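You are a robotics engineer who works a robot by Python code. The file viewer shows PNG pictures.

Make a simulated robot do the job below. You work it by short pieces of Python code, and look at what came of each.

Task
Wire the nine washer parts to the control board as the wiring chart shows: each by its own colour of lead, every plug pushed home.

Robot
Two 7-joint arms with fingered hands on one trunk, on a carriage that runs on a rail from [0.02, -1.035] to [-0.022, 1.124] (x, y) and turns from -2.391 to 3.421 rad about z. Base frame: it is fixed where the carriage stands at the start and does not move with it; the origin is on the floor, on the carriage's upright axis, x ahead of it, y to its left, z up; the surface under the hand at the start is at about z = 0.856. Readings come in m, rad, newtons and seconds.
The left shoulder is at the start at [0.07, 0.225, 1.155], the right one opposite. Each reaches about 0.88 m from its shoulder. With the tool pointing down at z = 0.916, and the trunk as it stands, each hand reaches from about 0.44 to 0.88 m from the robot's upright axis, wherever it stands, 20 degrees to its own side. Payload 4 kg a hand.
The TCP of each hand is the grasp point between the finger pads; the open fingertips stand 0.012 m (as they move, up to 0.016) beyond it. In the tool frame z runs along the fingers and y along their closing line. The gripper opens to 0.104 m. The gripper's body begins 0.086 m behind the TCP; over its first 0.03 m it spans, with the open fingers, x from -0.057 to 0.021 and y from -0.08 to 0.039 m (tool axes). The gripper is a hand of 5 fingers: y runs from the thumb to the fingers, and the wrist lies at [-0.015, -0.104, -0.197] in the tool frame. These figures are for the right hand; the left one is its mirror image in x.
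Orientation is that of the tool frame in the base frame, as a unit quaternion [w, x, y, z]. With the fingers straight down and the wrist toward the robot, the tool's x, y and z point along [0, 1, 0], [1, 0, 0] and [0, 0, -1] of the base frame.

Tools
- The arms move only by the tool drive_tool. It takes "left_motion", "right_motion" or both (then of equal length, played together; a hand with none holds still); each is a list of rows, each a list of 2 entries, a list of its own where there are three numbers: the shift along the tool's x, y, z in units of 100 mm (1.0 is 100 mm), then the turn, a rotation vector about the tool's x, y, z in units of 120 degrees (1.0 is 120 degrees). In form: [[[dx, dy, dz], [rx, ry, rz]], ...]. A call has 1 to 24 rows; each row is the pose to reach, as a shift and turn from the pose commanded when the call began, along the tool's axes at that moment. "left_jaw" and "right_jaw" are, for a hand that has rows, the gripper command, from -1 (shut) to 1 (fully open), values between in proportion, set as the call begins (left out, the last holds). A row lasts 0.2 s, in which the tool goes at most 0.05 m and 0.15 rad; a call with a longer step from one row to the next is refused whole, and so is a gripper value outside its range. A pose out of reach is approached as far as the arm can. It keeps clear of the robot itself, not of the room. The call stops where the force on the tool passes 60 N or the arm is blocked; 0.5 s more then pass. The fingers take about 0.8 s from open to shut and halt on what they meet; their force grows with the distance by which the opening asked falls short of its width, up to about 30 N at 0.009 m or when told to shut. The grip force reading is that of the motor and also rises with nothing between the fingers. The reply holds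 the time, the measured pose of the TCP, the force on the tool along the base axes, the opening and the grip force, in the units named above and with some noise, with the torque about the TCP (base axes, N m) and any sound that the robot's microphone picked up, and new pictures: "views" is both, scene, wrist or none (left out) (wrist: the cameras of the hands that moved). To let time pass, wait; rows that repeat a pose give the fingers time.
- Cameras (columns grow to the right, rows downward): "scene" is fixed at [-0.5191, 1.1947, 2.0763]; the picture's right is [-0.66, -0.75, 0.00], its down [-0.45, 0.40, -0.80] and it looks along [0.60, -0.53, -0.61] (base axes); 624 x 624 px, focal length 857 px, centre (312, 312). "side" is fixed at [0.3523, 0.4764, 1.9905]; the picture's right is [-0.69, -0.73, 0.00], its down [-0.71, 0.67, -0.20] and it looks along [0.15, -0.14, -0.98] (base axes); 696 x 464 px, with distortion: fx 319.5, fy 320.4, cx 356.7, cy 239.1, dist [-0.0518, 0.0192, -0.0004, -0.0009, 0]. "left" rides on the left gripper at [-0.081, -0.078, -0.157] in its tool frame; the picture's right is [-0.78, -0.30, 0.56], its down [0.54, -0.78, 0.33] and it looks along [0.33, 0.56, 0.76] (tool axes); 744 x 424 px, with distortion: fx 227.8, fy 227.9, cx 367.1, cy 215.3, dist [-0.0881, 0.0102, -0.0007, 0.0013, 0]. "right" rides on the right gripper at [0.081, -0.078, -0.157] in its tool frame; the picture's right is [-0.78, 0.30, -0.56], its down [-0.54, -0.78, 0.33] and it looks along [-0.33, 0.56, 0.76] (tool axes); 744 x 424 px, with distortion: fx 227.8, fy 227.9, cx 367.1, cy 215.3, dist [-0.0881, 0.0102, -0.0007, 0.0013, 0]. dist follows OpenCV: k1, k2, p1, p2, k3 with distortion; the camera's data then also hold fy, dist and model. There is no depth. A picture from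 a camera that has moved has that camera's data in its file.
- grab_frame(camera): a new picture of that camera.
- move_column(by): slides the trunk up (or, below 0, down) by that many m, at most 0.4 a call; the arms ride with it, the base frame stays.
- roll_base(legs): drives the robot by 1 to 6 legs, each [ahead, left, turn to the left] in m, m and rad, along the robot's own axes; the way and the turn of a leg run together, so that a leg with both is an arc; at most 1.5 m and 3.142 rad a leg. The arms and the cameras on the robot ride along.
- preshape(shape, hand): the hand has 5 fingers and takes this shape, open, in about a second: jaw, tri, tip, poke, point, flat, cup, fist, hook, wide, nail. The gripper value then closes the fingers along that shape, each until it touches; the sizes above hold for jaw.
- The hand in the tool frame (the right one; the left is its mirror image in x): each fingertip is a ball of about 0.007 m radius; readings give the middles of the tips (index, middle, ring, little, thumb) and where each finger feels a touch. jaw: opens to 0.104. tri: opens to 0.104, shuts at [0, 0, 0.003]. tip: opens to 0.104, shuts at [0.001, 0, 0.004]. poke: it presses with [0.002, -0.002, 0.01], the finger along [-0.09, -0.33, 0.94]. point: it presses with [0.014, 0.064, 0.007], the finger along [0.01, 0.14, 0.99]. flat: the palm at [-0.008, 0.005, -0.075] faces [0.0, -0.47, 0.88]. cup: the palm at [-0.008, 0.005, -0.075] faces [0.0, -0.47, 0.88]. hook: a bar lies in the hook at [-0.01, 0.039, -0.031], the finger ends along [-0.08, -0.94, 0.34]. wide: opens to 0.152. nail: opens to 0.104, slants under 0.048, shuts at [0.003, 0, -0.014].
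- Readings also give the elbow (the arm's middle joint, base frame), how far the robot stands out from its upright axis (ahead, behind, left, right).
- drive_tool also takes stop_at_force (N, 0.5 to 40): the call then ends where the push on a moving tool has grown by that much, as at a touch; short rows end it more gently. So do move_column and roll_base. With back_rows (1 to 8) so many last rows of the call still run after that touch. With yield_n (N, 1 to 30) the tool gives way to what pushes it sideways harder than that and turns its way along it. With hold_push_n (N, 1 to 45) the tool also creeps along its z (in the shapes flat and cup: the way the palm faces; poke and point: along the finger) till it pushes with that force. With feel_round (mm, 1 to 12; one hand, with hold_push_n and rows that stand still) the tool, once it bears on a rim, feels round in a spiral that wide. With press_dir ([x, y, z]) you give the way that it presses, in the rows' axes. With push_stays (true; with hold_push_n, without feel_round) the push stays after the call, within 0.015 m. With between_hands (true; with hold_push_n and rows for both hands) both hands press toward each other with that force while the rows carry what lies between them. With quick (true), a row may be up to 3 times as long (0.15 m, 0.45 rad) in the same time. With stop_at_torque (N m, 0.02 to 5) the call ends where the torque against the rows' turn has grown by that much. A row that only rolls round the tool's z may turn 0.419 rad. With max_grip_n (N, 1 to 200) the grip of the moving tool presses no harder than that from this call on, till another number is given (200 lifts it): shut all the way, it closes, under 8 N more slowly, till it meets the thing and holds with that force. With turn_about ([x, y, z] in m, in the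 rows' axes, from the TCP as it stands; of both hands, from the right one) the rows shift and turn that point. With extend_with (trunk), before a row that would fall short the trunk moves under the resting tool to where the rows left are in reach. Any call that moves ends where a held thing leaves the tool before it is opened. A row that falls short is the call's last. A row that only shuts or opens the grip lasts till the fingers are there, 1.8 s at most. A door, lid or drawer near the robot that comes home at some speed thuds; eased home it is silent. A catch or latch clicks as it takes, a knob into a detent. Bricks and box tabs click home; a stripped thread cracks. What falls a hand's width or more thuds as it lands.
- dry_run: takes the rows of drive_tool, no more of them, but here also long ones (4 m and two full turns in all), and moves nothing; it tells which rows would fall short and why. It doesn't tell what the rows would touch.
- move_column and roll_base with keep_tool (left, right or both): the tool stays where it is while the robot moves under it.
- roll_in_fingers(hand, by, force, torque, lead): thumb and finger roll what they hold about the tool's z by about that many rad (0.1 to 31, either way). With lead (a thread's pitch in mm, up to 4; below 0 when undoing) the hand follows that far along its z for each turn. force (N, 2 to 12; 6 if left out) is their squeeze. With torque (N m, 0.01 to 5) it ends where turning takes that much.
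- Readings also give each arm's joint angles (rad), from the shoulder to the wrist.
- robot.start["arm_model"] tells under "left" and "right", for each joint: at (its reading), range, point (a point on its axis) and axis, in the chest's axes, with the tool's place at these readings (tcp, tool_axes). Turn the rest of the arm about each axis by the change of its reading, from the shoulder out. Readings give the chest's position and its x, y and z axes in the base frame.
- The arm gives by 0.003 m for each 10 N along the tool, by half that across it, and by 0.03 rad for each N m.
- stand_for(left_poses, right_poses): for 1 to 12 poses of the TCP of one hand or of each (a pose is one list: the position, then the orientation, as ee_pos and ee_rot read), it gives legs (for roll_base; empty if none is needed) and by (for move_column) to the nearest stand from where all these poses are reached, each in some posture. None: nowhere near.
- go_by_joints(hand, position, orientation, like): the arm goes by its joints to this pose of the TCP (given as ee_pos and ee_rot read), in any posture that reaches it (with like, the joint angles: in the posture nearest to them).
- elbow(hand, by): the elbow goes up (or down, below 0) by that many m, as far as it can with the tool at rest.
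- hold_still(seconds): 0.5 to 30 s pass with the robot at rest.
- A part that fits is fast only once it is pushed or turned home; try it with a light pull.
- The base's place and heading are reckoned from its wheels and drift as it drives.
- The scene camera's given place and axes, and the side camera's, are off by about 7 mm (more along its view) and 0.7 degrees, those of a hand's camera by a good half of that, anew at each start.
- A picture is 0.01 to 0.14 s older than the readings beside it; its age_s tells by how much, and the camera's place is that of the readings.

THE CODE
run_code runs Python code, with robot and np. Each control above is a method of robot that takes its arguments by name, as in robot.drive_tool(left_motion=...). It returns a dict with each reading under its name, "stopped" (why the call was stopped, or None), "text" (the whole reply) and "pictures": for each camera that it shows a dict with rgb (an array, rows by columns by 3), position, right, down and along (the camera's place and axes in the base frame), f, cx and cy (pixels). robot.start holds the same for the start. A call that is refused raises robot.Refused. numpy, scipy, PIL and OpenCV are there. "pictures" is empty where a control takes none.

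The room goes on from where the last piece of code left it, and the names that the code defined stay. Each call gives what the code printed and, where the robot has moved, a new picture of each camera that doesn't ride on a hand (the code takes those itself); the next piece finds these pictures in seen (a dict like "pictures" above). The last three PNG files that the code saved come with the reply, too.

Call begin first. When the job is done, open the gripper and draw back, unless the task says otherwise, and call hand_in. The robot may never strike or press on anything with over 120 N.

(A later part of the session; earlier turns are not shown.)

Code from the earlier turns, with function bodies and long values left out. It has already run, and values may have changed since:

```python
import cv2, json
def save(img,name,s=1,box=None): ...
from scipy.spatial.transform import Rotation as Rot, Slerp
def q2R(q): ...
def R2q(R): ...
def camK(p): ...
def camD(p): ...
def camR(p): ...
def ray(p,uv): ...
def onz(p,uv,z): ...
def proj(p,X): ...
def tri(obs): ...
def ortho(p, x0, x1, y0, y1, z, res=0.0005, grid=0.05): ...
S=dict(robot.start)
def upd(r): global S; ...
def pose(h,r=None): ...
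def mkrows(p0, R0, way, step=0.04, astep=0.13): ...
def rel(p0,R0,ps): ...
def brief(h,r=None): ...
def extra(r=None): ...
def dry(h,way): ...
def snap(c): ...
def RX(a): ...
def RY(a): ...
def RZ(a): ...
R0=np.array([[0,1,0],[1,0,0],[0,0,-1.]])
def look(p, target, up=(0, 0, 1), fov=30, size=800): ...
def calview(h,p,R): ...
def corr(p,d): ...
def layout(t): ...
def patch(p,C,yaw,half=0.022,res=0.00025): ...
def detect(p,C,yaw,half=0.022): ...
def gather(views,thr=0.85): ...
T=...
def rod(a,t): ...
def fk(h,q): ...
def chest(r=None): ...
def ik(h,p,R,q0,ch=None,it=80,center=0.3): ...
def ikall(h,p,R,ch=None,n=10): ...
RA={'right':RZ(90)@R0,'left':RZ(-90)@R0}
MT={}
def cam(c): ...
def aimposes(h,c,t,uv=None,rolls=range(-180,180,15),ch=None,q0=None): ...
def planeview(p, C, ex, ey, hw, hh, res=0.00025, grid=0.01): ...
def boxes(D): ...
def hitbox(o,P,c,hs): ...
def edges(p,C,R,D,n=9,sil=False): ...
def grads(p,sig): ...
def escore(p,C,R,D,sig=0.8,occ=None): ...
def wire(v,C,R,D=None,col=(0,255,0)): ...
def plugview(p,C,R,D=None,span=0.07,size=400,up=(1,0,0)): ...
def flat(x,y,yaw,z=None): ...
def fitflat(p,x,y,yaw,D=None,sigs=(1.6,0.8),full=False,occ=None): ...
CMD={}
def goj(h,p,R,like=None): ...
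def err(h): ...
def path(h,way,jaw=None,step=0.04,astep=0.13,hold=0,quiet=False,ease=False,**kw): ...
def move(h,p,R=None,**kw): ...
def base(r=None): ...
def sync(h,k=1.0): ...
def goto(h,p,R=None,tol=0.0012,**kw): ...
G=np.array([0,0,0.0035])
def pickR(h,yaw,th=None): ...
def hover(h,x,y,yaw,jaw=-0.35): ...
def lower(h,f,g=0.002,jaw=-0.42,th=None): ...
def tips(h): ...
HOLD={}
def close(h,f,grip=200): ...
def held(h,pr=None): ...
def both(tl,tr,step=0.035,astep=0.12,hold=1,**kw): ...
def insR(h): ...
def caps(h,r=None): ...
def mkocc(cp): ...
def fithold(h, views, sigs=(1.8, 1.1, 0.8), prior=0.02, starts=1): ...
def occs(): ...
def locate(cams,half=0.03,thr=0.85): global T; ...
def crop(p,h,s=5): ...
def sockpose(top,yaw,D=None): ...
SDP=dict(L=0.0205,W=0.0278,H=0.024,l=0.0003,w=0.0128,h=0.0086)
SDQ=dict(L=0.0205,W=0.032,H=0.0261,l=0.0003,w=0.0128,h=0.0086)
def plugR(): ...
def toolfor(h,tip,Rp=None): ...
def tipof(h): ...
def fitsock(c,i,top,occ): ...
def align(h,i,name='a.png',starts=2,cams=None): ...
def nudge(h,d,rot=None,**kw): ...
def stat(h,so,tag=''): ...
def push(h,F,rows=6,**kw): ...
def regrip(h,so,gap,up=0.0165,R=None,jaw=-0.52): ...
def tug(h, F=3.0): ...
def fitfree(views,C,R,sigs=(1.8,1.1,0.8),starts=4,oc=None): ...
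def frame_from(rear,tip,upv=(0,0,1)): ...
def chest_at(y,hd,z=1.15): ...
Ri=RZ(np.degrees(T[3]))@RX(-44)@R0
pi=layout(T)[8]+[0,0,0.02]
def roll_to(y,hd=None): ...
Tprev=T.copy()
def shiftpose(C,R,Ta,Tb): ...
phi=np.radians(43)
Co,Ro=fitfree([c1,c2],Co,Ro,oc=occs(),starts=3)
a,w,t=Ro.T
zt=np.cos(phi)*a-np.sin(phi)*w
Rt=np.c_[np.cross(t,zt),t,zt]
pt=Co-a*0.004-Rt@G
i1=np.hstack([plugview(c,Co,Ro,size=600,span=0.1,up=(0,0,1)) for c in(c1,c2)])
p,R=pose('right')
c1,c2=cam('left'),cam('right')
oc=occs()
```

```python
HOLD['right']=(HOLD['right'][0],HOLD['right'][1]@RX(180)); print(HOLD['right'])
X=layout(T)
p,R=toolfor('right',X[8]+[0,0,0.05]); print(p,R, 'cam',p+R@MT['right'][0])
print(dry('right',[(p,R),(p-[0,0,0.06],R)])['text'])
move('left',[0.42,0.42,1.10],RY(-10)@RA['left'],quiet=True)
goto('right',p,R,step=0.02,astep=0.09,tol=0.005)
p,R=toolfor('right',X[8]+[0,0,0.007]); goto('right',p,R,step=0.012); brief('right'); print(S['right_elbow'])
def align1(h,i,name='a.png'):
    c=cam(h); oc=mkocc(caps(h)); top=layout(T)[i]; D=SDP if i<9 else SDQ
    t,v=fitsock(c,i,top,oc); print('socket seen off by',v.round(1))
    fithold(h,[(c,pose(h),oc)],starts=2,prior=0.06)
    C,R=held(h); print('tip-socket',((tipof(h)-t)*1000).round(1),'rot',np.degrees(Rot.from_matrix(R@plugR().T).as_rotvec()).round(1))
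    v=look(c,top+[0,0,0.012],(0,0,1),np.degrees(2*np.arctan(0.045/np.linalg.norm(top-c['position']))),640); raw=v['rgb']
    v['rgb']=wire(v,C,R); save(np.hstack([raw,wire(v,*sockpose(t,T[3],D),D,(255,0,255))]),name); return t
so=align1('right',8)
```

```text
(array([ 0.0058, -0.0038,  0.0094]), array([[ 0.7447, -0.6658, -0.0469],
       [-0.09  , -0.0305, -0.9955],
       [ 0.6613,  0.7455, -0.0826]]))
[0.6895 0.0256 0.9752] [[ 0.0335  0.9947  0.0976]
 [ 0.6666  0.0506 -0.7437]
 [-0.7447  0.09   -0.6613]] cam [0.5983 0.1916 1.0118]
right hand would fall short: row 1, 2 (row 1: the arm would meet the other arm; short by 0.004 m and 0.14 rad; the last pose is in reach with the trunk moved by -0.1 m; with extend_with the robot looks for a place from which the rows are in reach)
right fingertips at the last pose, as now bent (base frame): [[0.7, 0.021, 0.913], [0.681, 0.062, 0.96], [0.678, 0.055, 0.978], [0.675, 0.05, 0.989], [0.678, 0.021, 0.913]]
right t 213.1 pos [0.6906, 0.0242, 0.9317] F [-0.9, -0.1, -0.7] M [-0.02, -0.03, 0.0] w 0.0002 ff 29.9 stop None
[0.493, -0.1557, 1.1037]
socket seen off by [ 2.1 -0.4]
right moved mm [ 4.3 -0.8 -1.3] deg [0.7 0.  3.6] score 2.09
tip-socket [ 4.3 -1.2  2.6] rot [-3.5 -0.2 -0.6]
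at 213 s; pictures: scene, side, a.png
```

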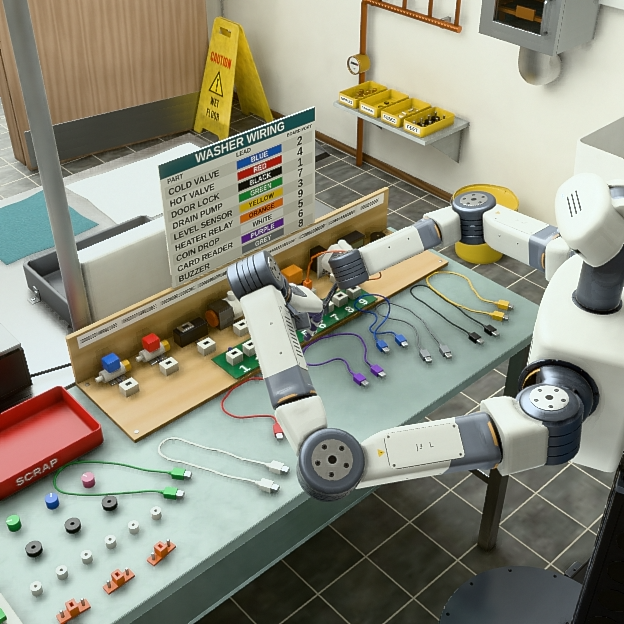

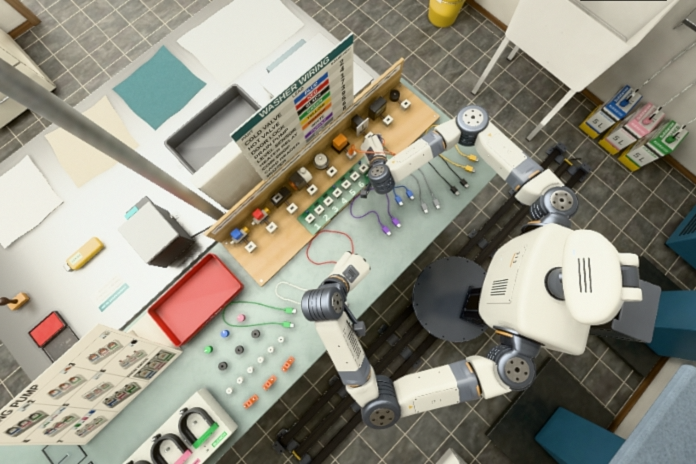

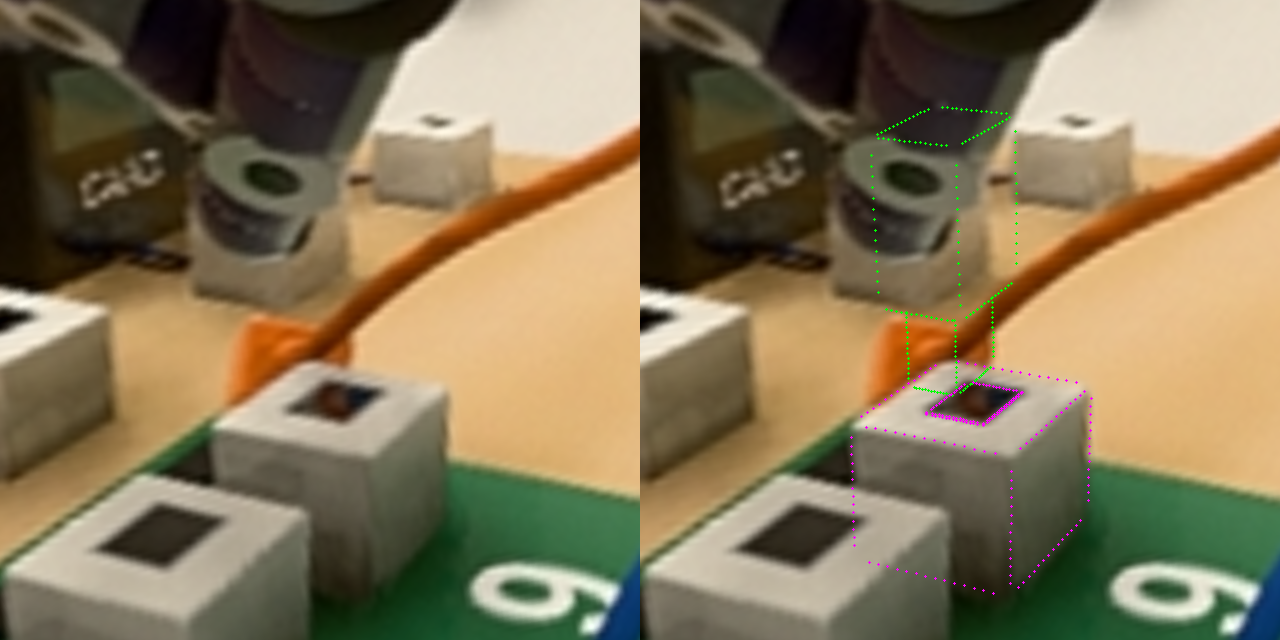

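```python
print(S['text'])
c2=cam('right'); c1=cam('left')
save(np.vstack([c1['rgb'],c2['rgb']]),'a.png',1.7)
s=snap('scene'); d=snap('side')
save(np.hstack([cv2.resize(s['rgb'][200:340,270:410],None,fx=5,fy=5,interpolation=cv2.INTER_CUBIC),cv2.resize(d['rgb'][100:200,320:420],None,fx=7,fy=7,interpolation=cv2.INTER_CUBIC)]),'b.png')
```

```text
time_s: 213.1
left_ee_pos: [0.4188, 0.4186, 1.0988]
left_ee_rot: [-0.001, 0.996, 0.0, 0.09]
left_wrist_force: [-0.6, 0.8, 0.0]
left_moment: [0.02, 0.0, -0.03]
left_gripper_width: 0.0298
left_finger_force: 0.1
left_shape: tip
left_fingertips: [[0.0001, 0.0224, 0.0045], [0.0079, -0.0041, -0.047], [0.0251, -0.0073, -0.0553], [0.0366, -0.0075, -0.0617], [0.0005, -0.0229, 0.0027]]
left_joint angles: [1.463, 0.668, -0.939, 1.517, 1.984, -1.698, -1.091]
left_elbow: [0.1334, 0.5987, 1.1277]
right_ee_pos: [0.6906, 0.0242, 0.9317]
right_ee_rot: [0.325, 0.641, 0.648, -0.251]
right_wrist_force: [-0.9, -0.1, -0.7]
right_moment: [-0.02, -0.03, 0.0]
right_gripper_width: 0.0002
right_finger_force: 29.9
right_shape: tip
right_fingertips: [[0.0017, -0.0009, 0.0033], [-0.0073, -0.0029, -0.0532], [-0.0255, -0.0059, -0.0594], [-0.0359, -0.0072, -0.0662], [0.0132, 0.0017, 0.0009]]
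right_joint angles: [1.41, 0.627, -1.587, 1.58, 0.464, -1.962, 0.93]
right_elbow: [0.493, -0.1557, 1.1037]
right joints allow a turn about the tool's z of: [1.047, -2.443]
trunk travel left (down, up): [-0.642, 0.298]
robot x, y, heading: [-0.0034, 0.0677, 0.43]
stands out: [0.671, 0.649, 1.22, 1.261]
chest position: [0.0008, 0.0679, 1.1478]
chest axes: [[0.9071, 0.4209, 0.0], [-0.4209, 0.9071, 0.0], [0.0, 0.0, 1.0]]
at 214 s; pictures: a.png, b.png
```

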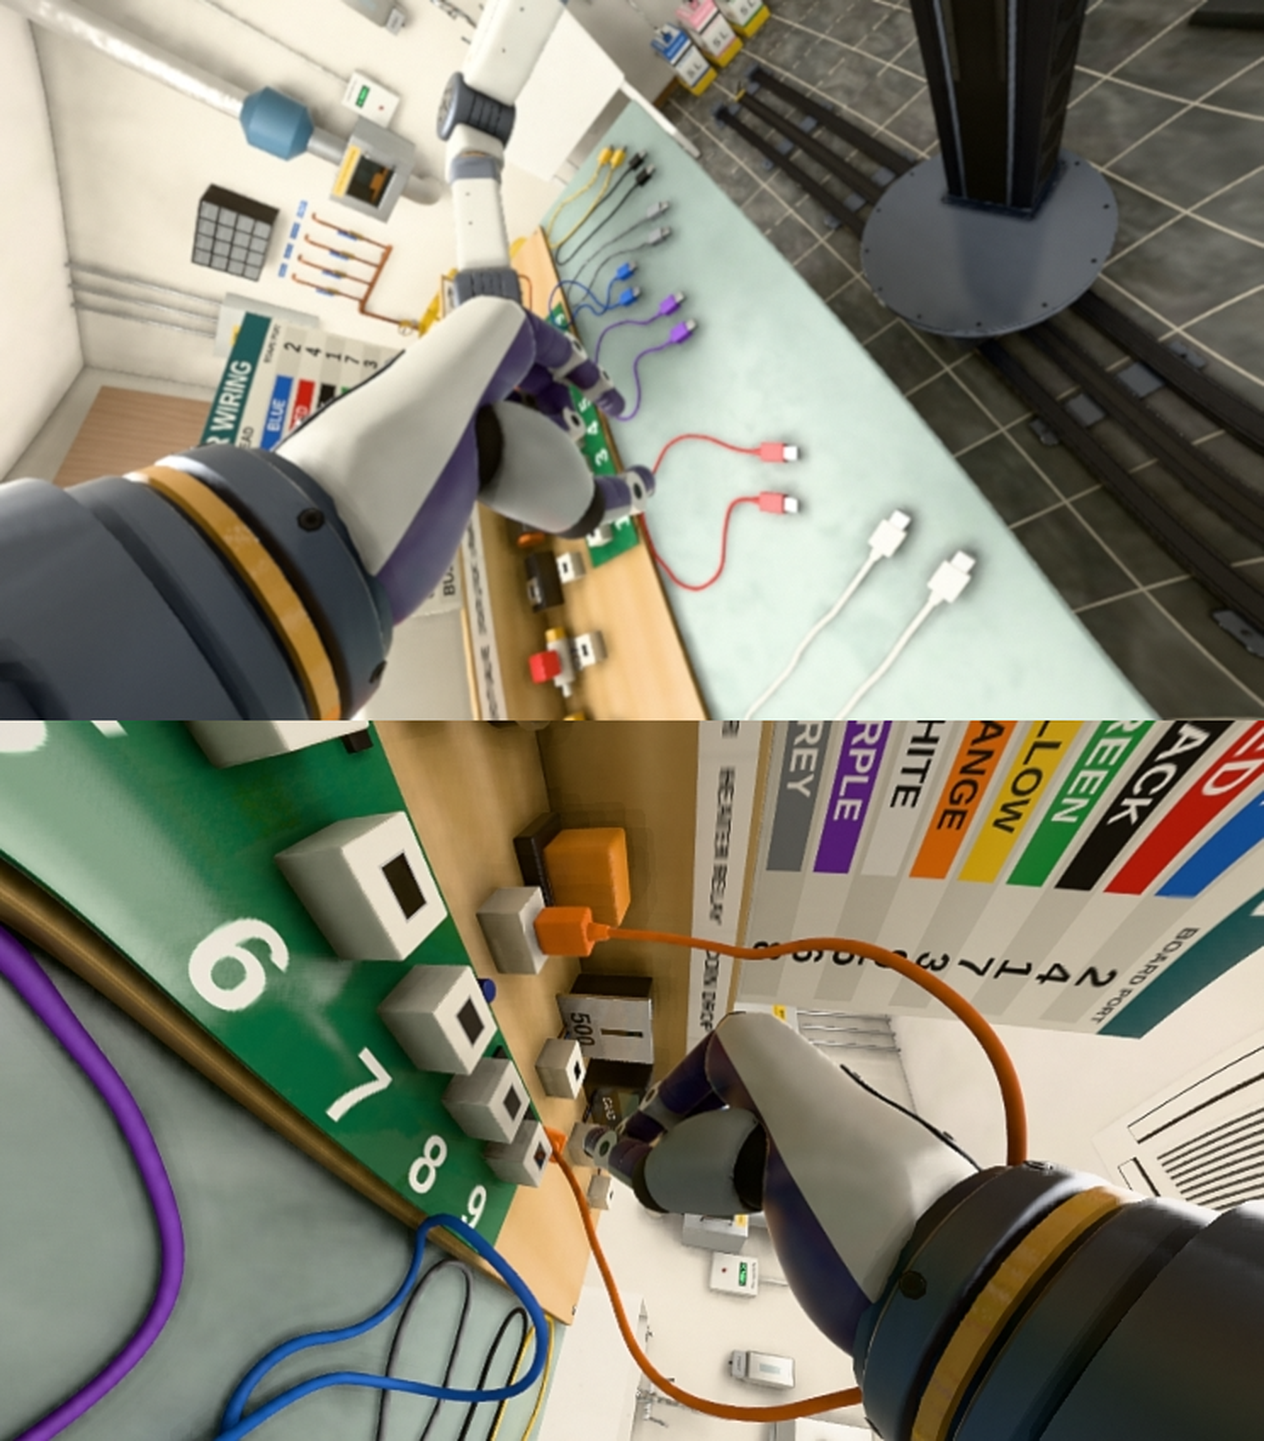

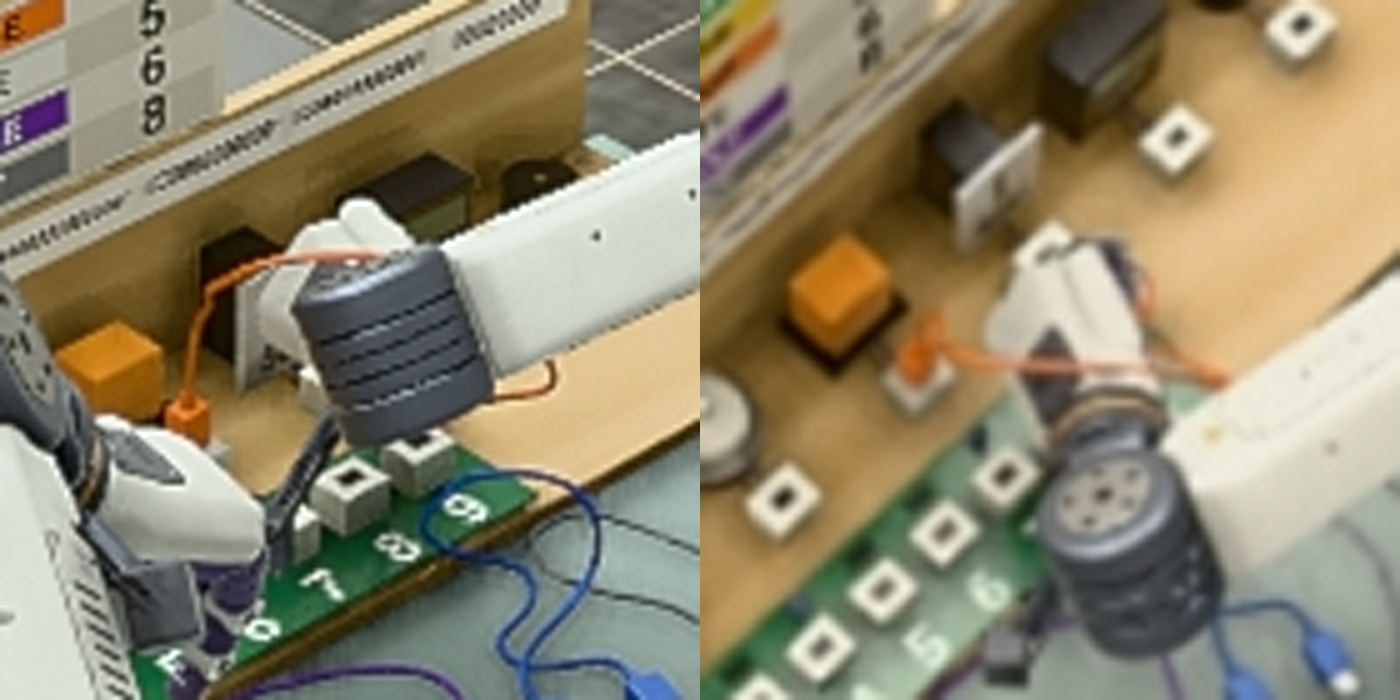

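```python
move('right',CMD['right'][0],jaw=-0.6,hold=2,max_grip_n=8); print(tips('right'))
move('right',[0.64,0.13,0.945],step=0.012,stop_at_force=4)
c2=cam('right'); save(c2['rgb'],'a.png',1.7)
```

```text
right t 214.9 pos [0.6907, 0.0241, 0.9317] F [-0.21, -0.14, -0.08] M [0.01, 0.01, 0.01] w 0.0212 ff 0.1 stop None
[[-0.0001  0.0169  0.0036]
 [ 0.0002 -0.0189  0.0027]]
right t 220.0 pos [0.642, 0.1281, 0.9433] F [1.1, -0.4, -1.2] M [0.04, 0.05, -0.06] w 0.0212 ff 0.0 stop None
at 220 s; pictures: scene, side, a.png
```

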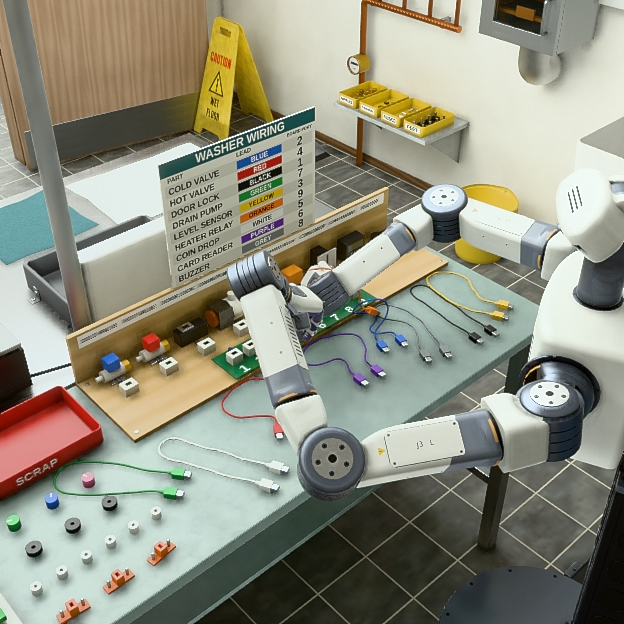

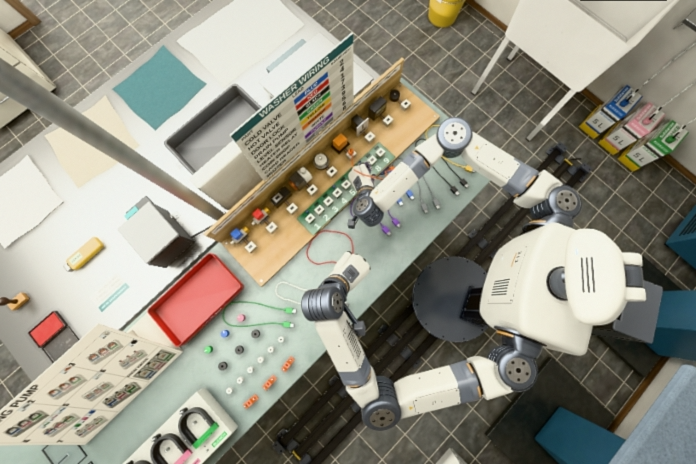

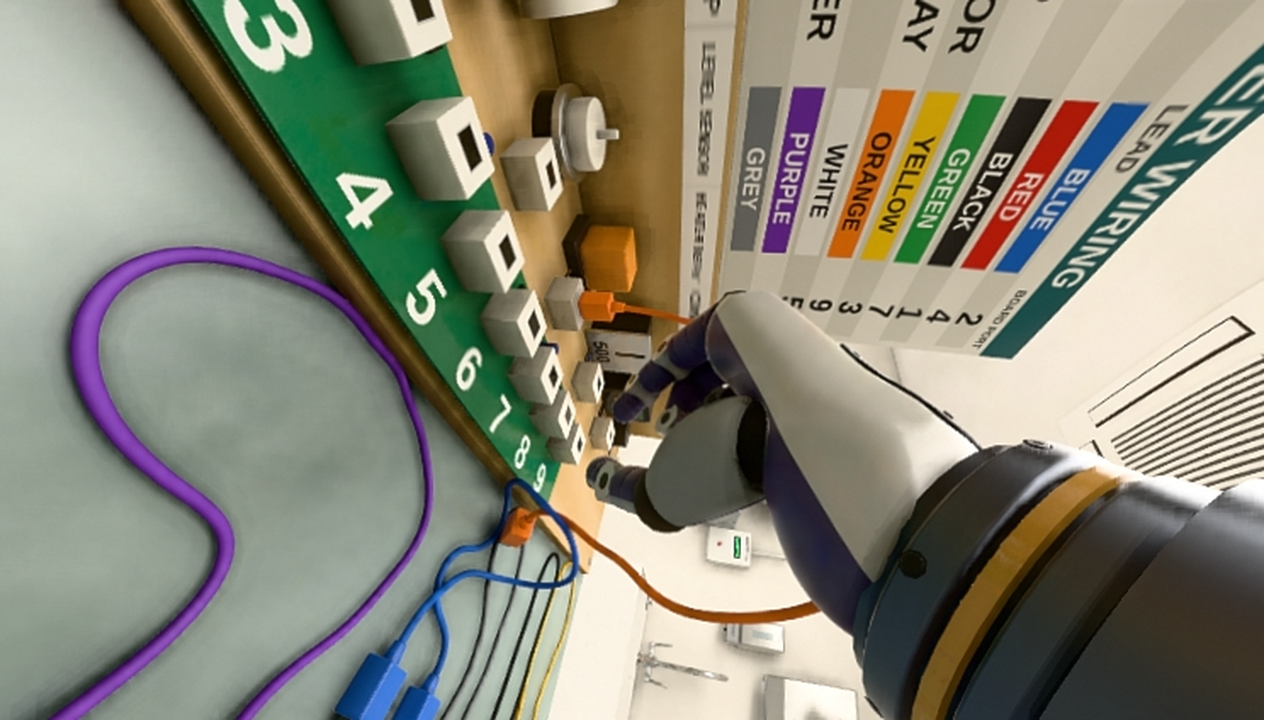

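```python
def zoom2(name='b.png',P=(0.66,0.08,0.92),span=0.3):
    s=snap('scene'); d=snap('side')
    save(np.hstack([look(c,P,(0,0,1) if k==0 else (1,0,0),np.degrees(2*np.arctan(span/2/np.linalg.norm(np.array(P)-c['position']))),750)['rgb'] for k,c in enumerate((s,d))]),name)
move('left',[0.50,0.47,1.15],RZ(25)@RY(-10)@RA['left'],quiet=True)
zoom2(span=0.35)
c1=cam('left'); save(look(c1,[0.65,0.1,0.95],fov=45)['rgb'],'a.png')
```

```text
at 221 s; pictures: scene, side, b.png, a.png
```

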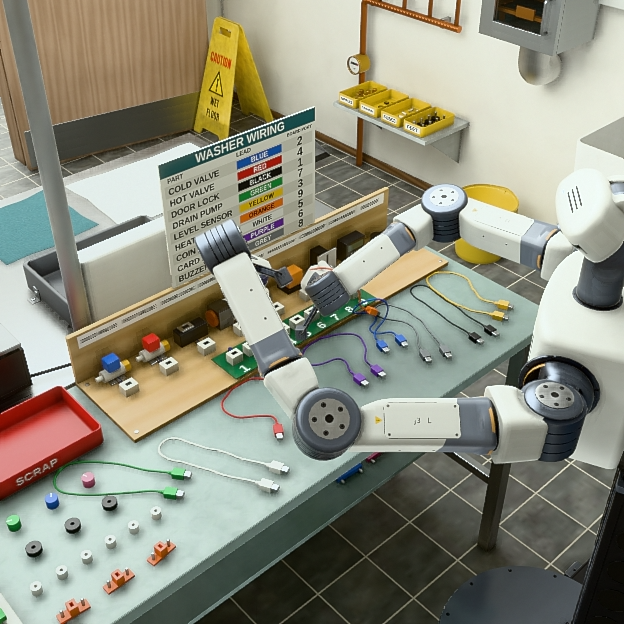

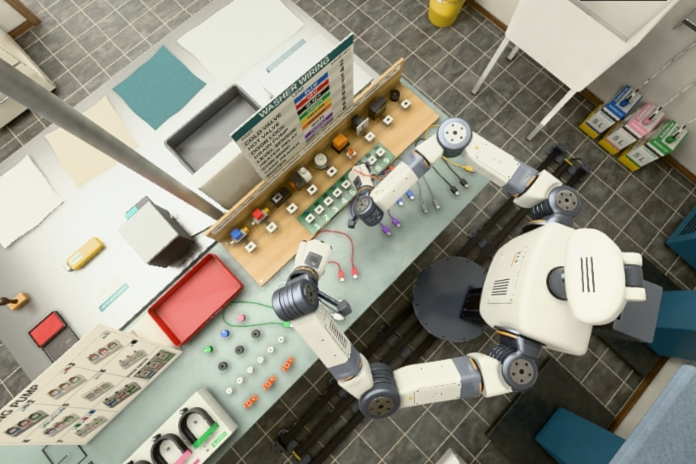

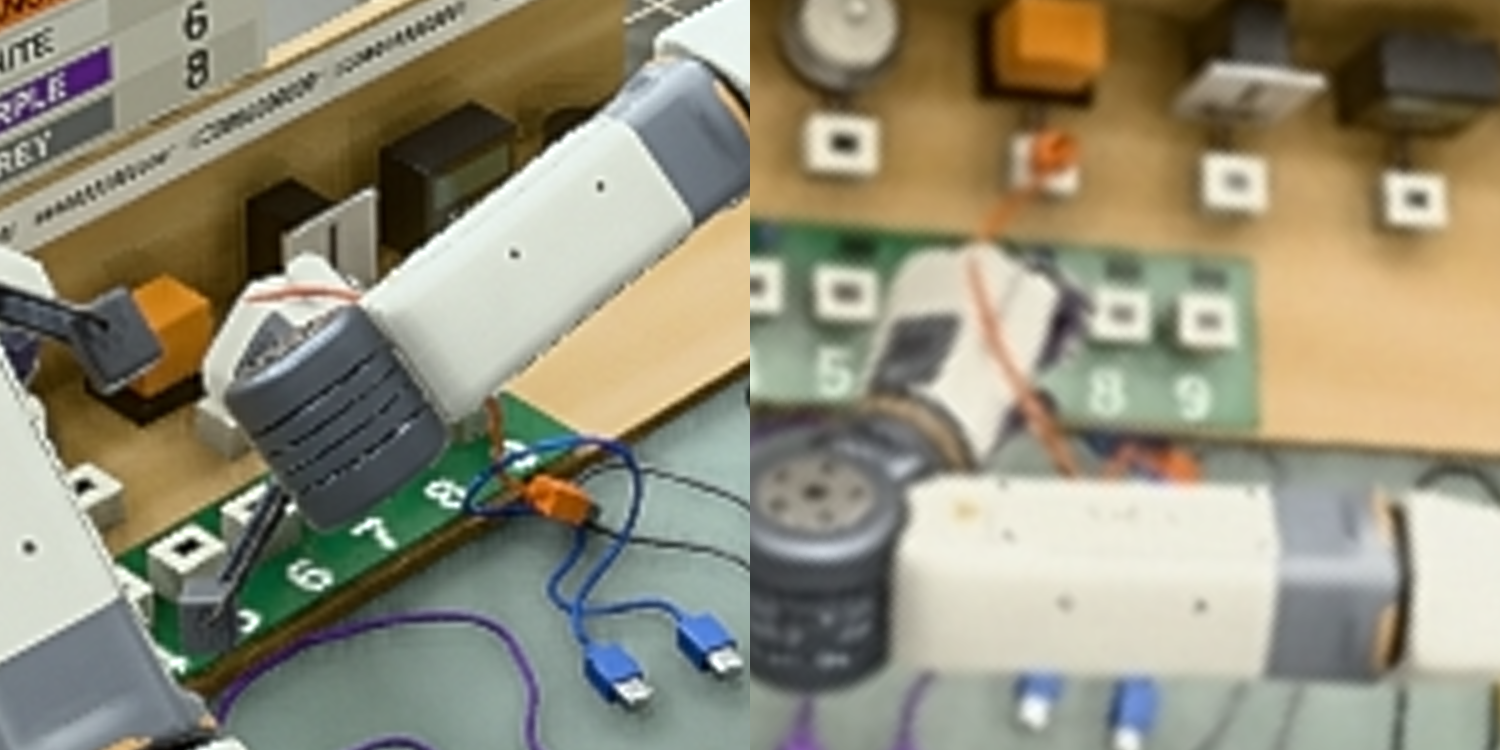

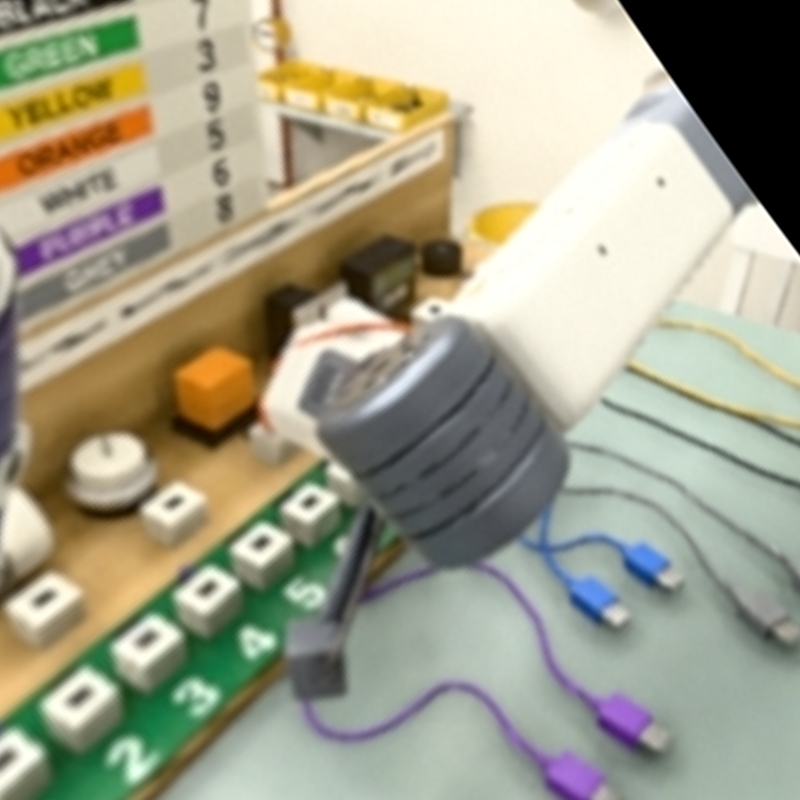

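```python
move('left',[0.42,0.58,1.15],RZ(25)@RY(-10)@RA['left'],quiet=True)
print(dry('right',[([0.63,0.25,0.95],RX(10)@R0)])['text'])
move('right',[0.63,0.25,0.95],RX(10)@R0,step=0.012,astep=0.08,stop_at_force=5)
zoom2(span=0.35)
c2=cam('right'); save(c2['rgb'],'a.png',1.7)
```

```text
every row is in reach
right fingertips at the last pose, as now bent (base frame): [[0.645, 0.252, 0.946], [0.625, 0.234, 0.994], [0.621, 0.217, 1.0], [0.62, 0.205, 1.004], [0.609, 0.252, 0.946]]
right t 228.2 pos [0.6319, 0.2502, 0.9487] F [0.1, -1.1, -0.6] M [-0.03, -0.01, 0.03] w 0.0212 ff 0.1 stop None
at 228 s; pictures: scene, side, b.png, a.png
```

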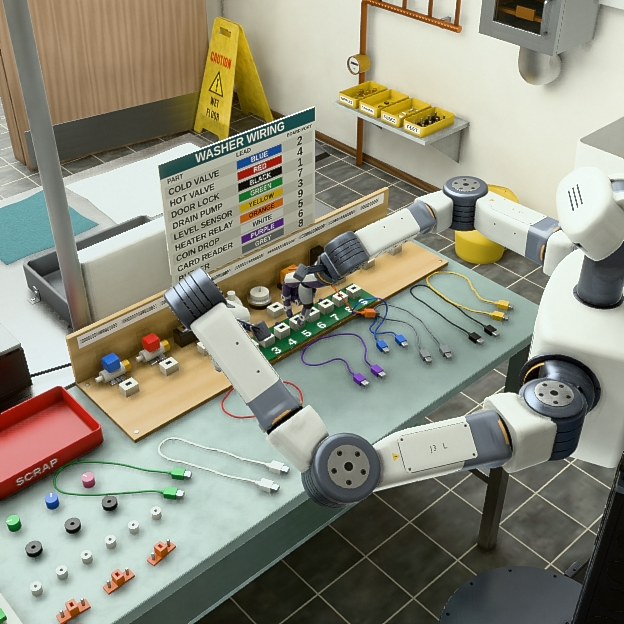

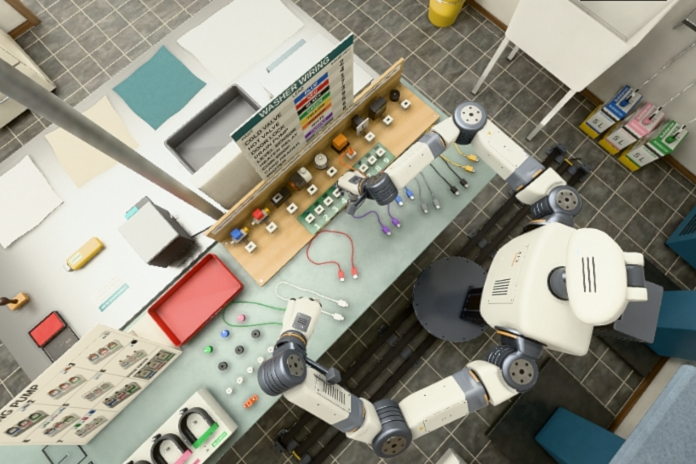

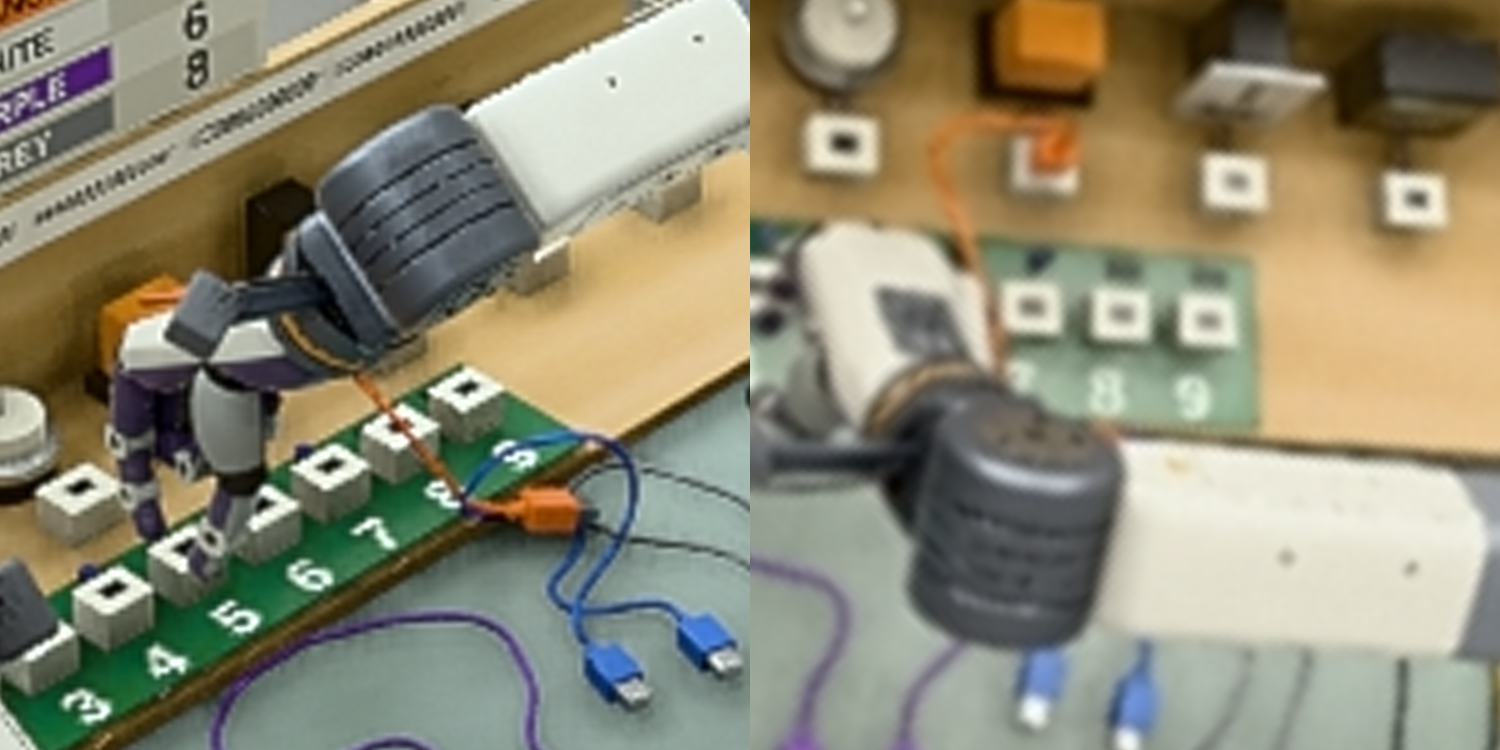

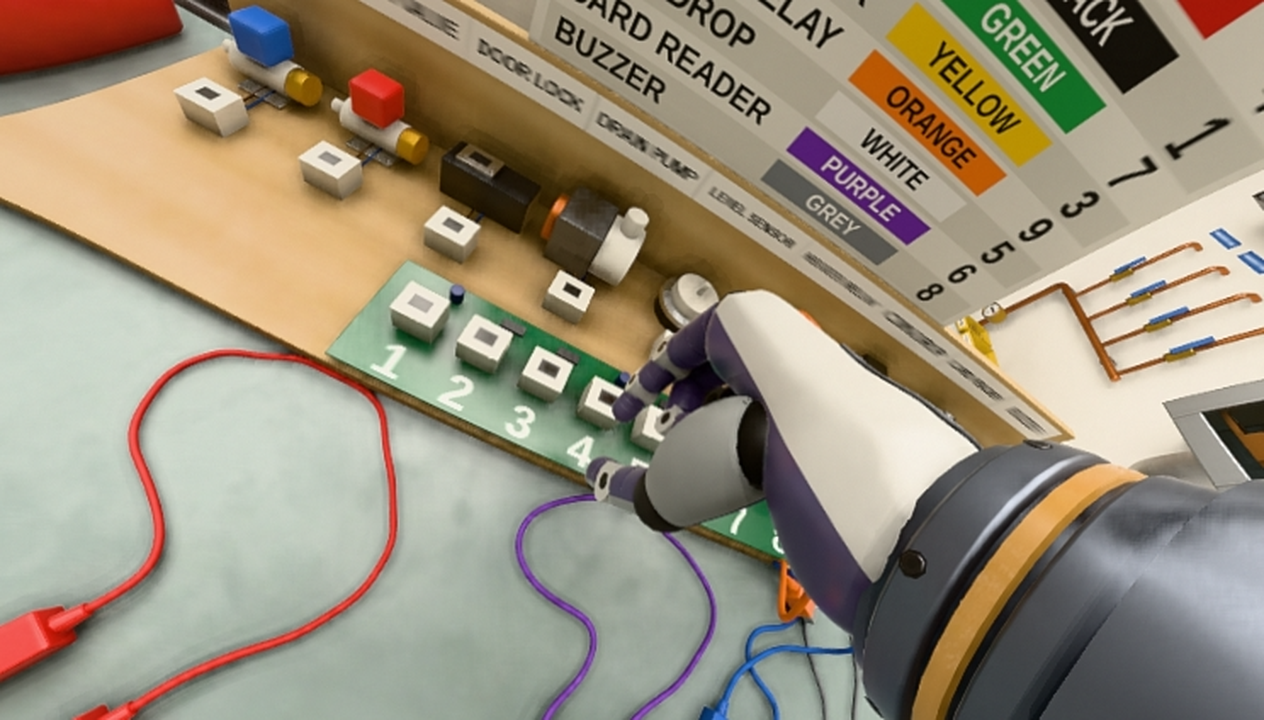

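```python
move('right',[0.58,0.25,1.08],R0,quiet=True)
move('right',[0.52,-0.02,1.08],R0,quiet=True)
move('right',[0.55,-0.06,0.98],RZ(30)@RY(-15)@R0,quiet=True,hold=1)
c2=cam('right')
move('right',[0.64,-0.06,0.99],RY(-5)@RA['right'],quiet=True,hold=1)
c3=cam('right')
va,vb=look(c2,[0.62,0.06,0.89],fov=50),look(c3,[0.62,0.06,0.89],fov=45)
save(np.hstack([va['rgb'],vb['rgb']]),'a.png')
zoom2(span=0.35)
```

```text
at 237 s; pictures: scene, side, a.png, b.png
```

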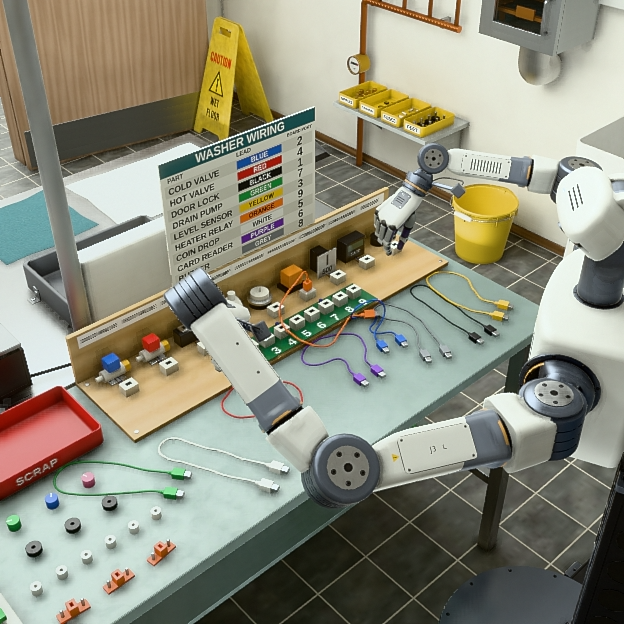

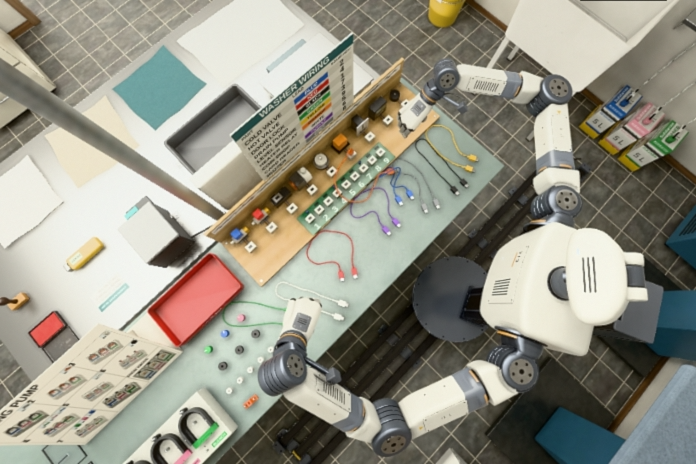

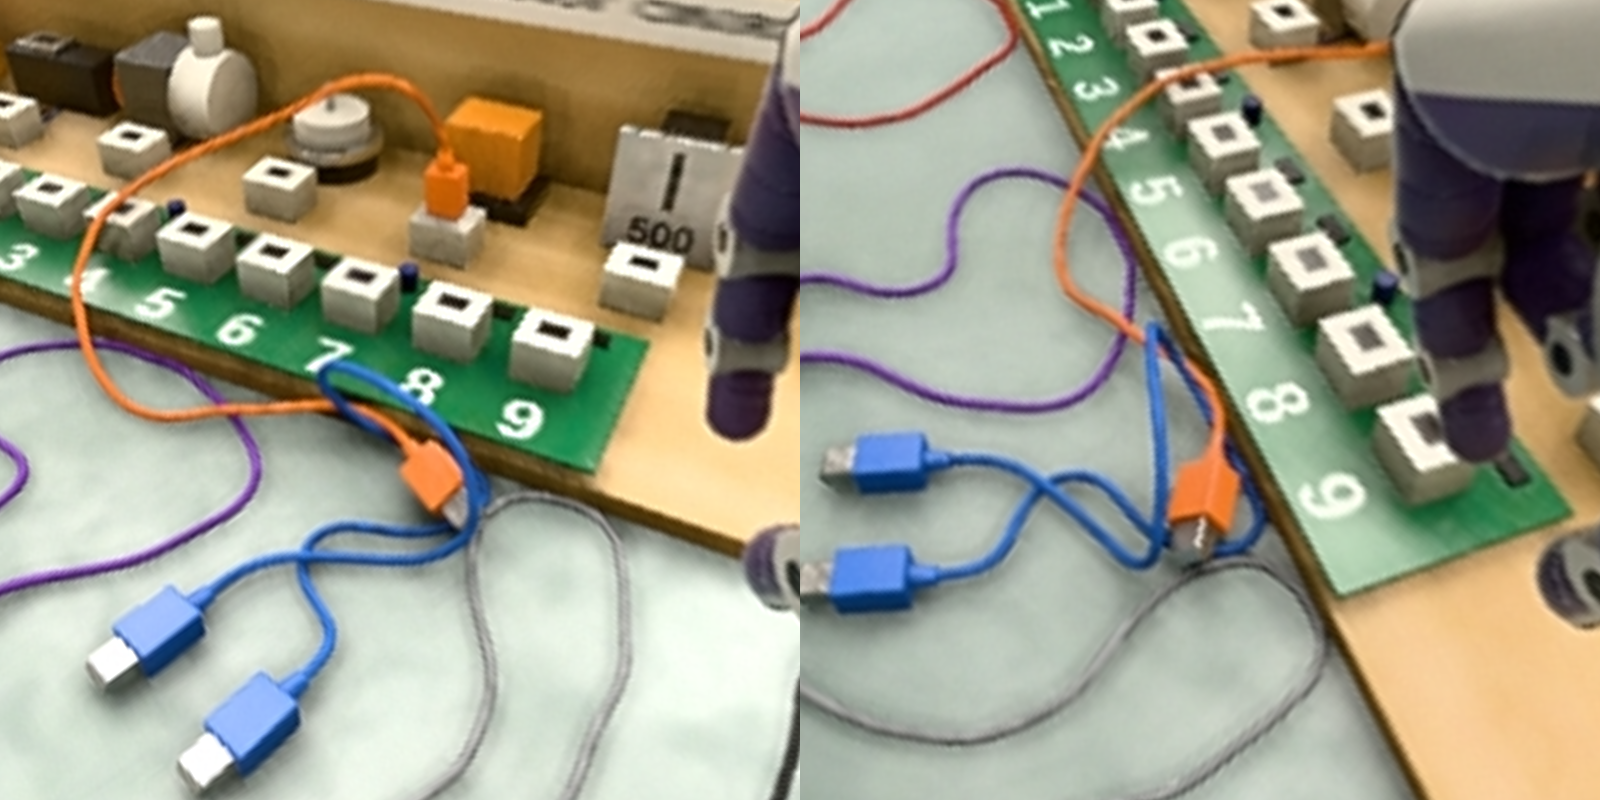

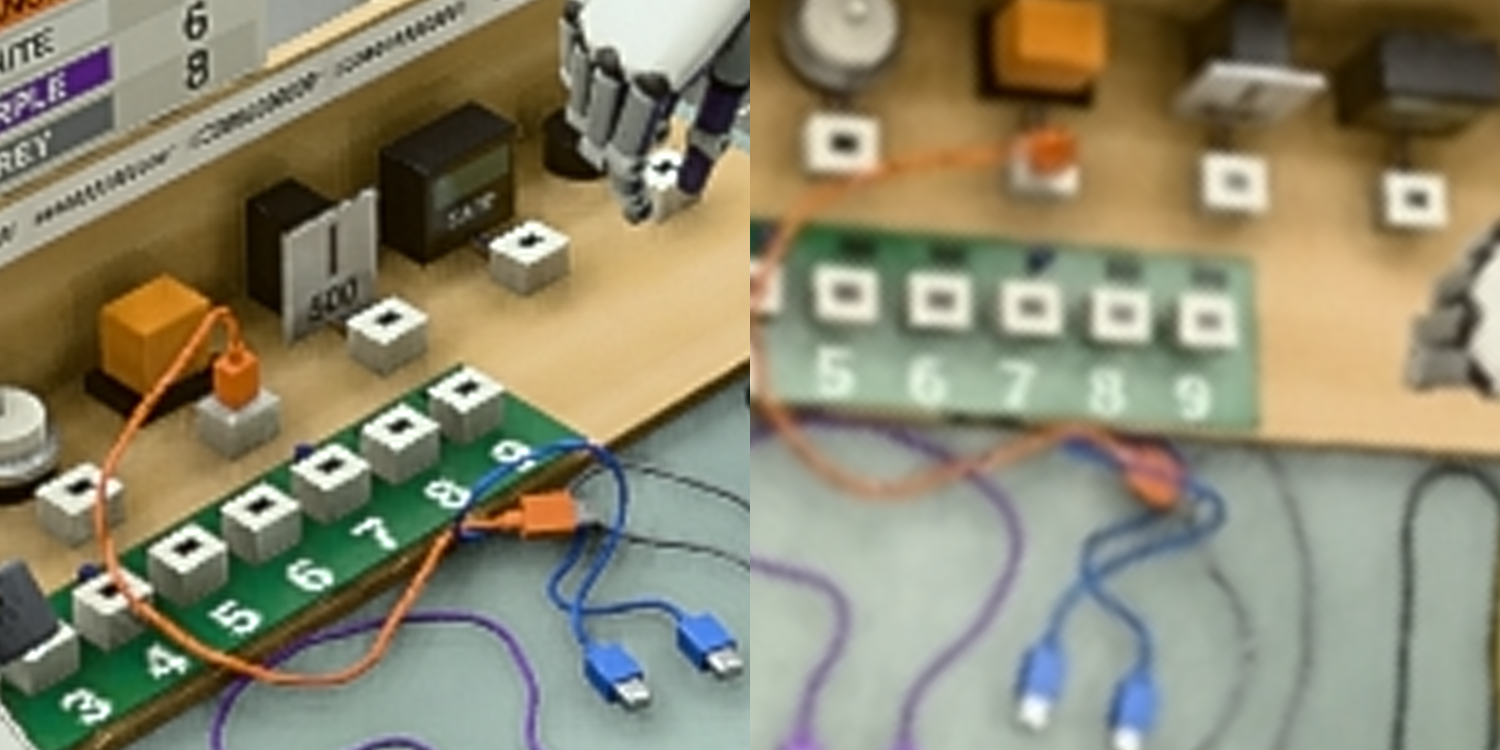

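```python
def cmask(p,col):
    hsv=cv2.cvtColor(p['rgb'],cv2.COLOR_RGB2HSV).astype(int); H,Sa,V=hsv[...,0],hsv[...,1],hsv[...,2]
    if col=='orange': return (H>=5)&(H<=13)&(Sa>130)&(V>110)
def curve3d(pa,pts,pb,poly):
    # points in view a matched to a polyline in view b by the epipolar rule
    poly=np.array(poly,float); dense=np.vstack([np.linspace(poly[i],poly[i+1],20) for i in range(len(poly)-1)])
    out=[]
    for uv in pts:
        r=[tri([(pa,np.array(uv,float)),(pb,d)]) for d in dense]; k=np.argmin([x[1][0] for x in r]); out.append(r[k][0]); print(uv,dense[k].round(),r[k][0],round(r[k][1][0],1))
    return np.array(out)
poly=[(590,48),(470,55),(390,70),(330,105),(285,165),(262,230),(268,288),(300,312),(350,342),(395,375),(420,410),(415,460)]
pts=curve3d(va,[(150,175),(90,240),(80,310),(110,390),(160,416),(230,410),(300,405),(360,408),(405,440)],vb,poly)
```

```text
(150, 175) [445.  60.] [0.7143 0.2547 0.8913] 0.0
(90, 240) [336. 101.] [0.6561 0.2447 0.8872] 0.0
(80, 310) [287. 162.] [0.6269 0.2301 0.8703] 0.5
(110, 390) [264. 248.] [0.6053 0.1993 0.8498] 0.4
(160, 416) [275. 293.] [0.6019 0.1684 0.8501] 0.0
(230, 410) [316. 321.] [0.6115 0.1366 0.8592] 0.1
(300, 405) [364. 352.] [0.6229 0.1084 0.8645] 0.1
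(360, 408) [404. 388.] [0.6304 0.0837 0.867 ] 0.1
(405, 440) [417. 444.] [0.6268 0.0611 0.8617] 0.3
at 237 s; pictures: none, as the robot has not moved
```

```python
both(([0.35,0.35,1.12],RZ(25)@RA['left']),([0.52,0.0,1.10],RZ(25)@RA['right']))
roll_to(0.19,0)
c1,c2=cam('left'),cam('right'); locate([c1,c2],half=0.035)
print(pose('left')[0],pose('right')[0])
save(np.hstack([ortho(c,0.33,0.8,0.0,0.45,0.857,0.0006) for c in(c1,c2)]),'a.png')
```

```text
left t 239.5 pos [0.3501, 0.3459, 1.1205] F [0.3, 0.0, -0.2] M [0.05, -0.01, -0.02] w 0.0298 ff 0.2 stop None
right t 239.5 pos [0.519, -0.0004, 1.0984] F [-0.4, 0.2, 0.3] M [0.02, 0.01, -0.01] w 0.0212 ff 0.1 stop None
base [-0.0028  0.1877  0.016 ] None
too few []
[0.4307 0.2989 1.1203] [ 0.4432 -0.0872  1.0986]
at 243 s; pictures: scene, side, a.png
```

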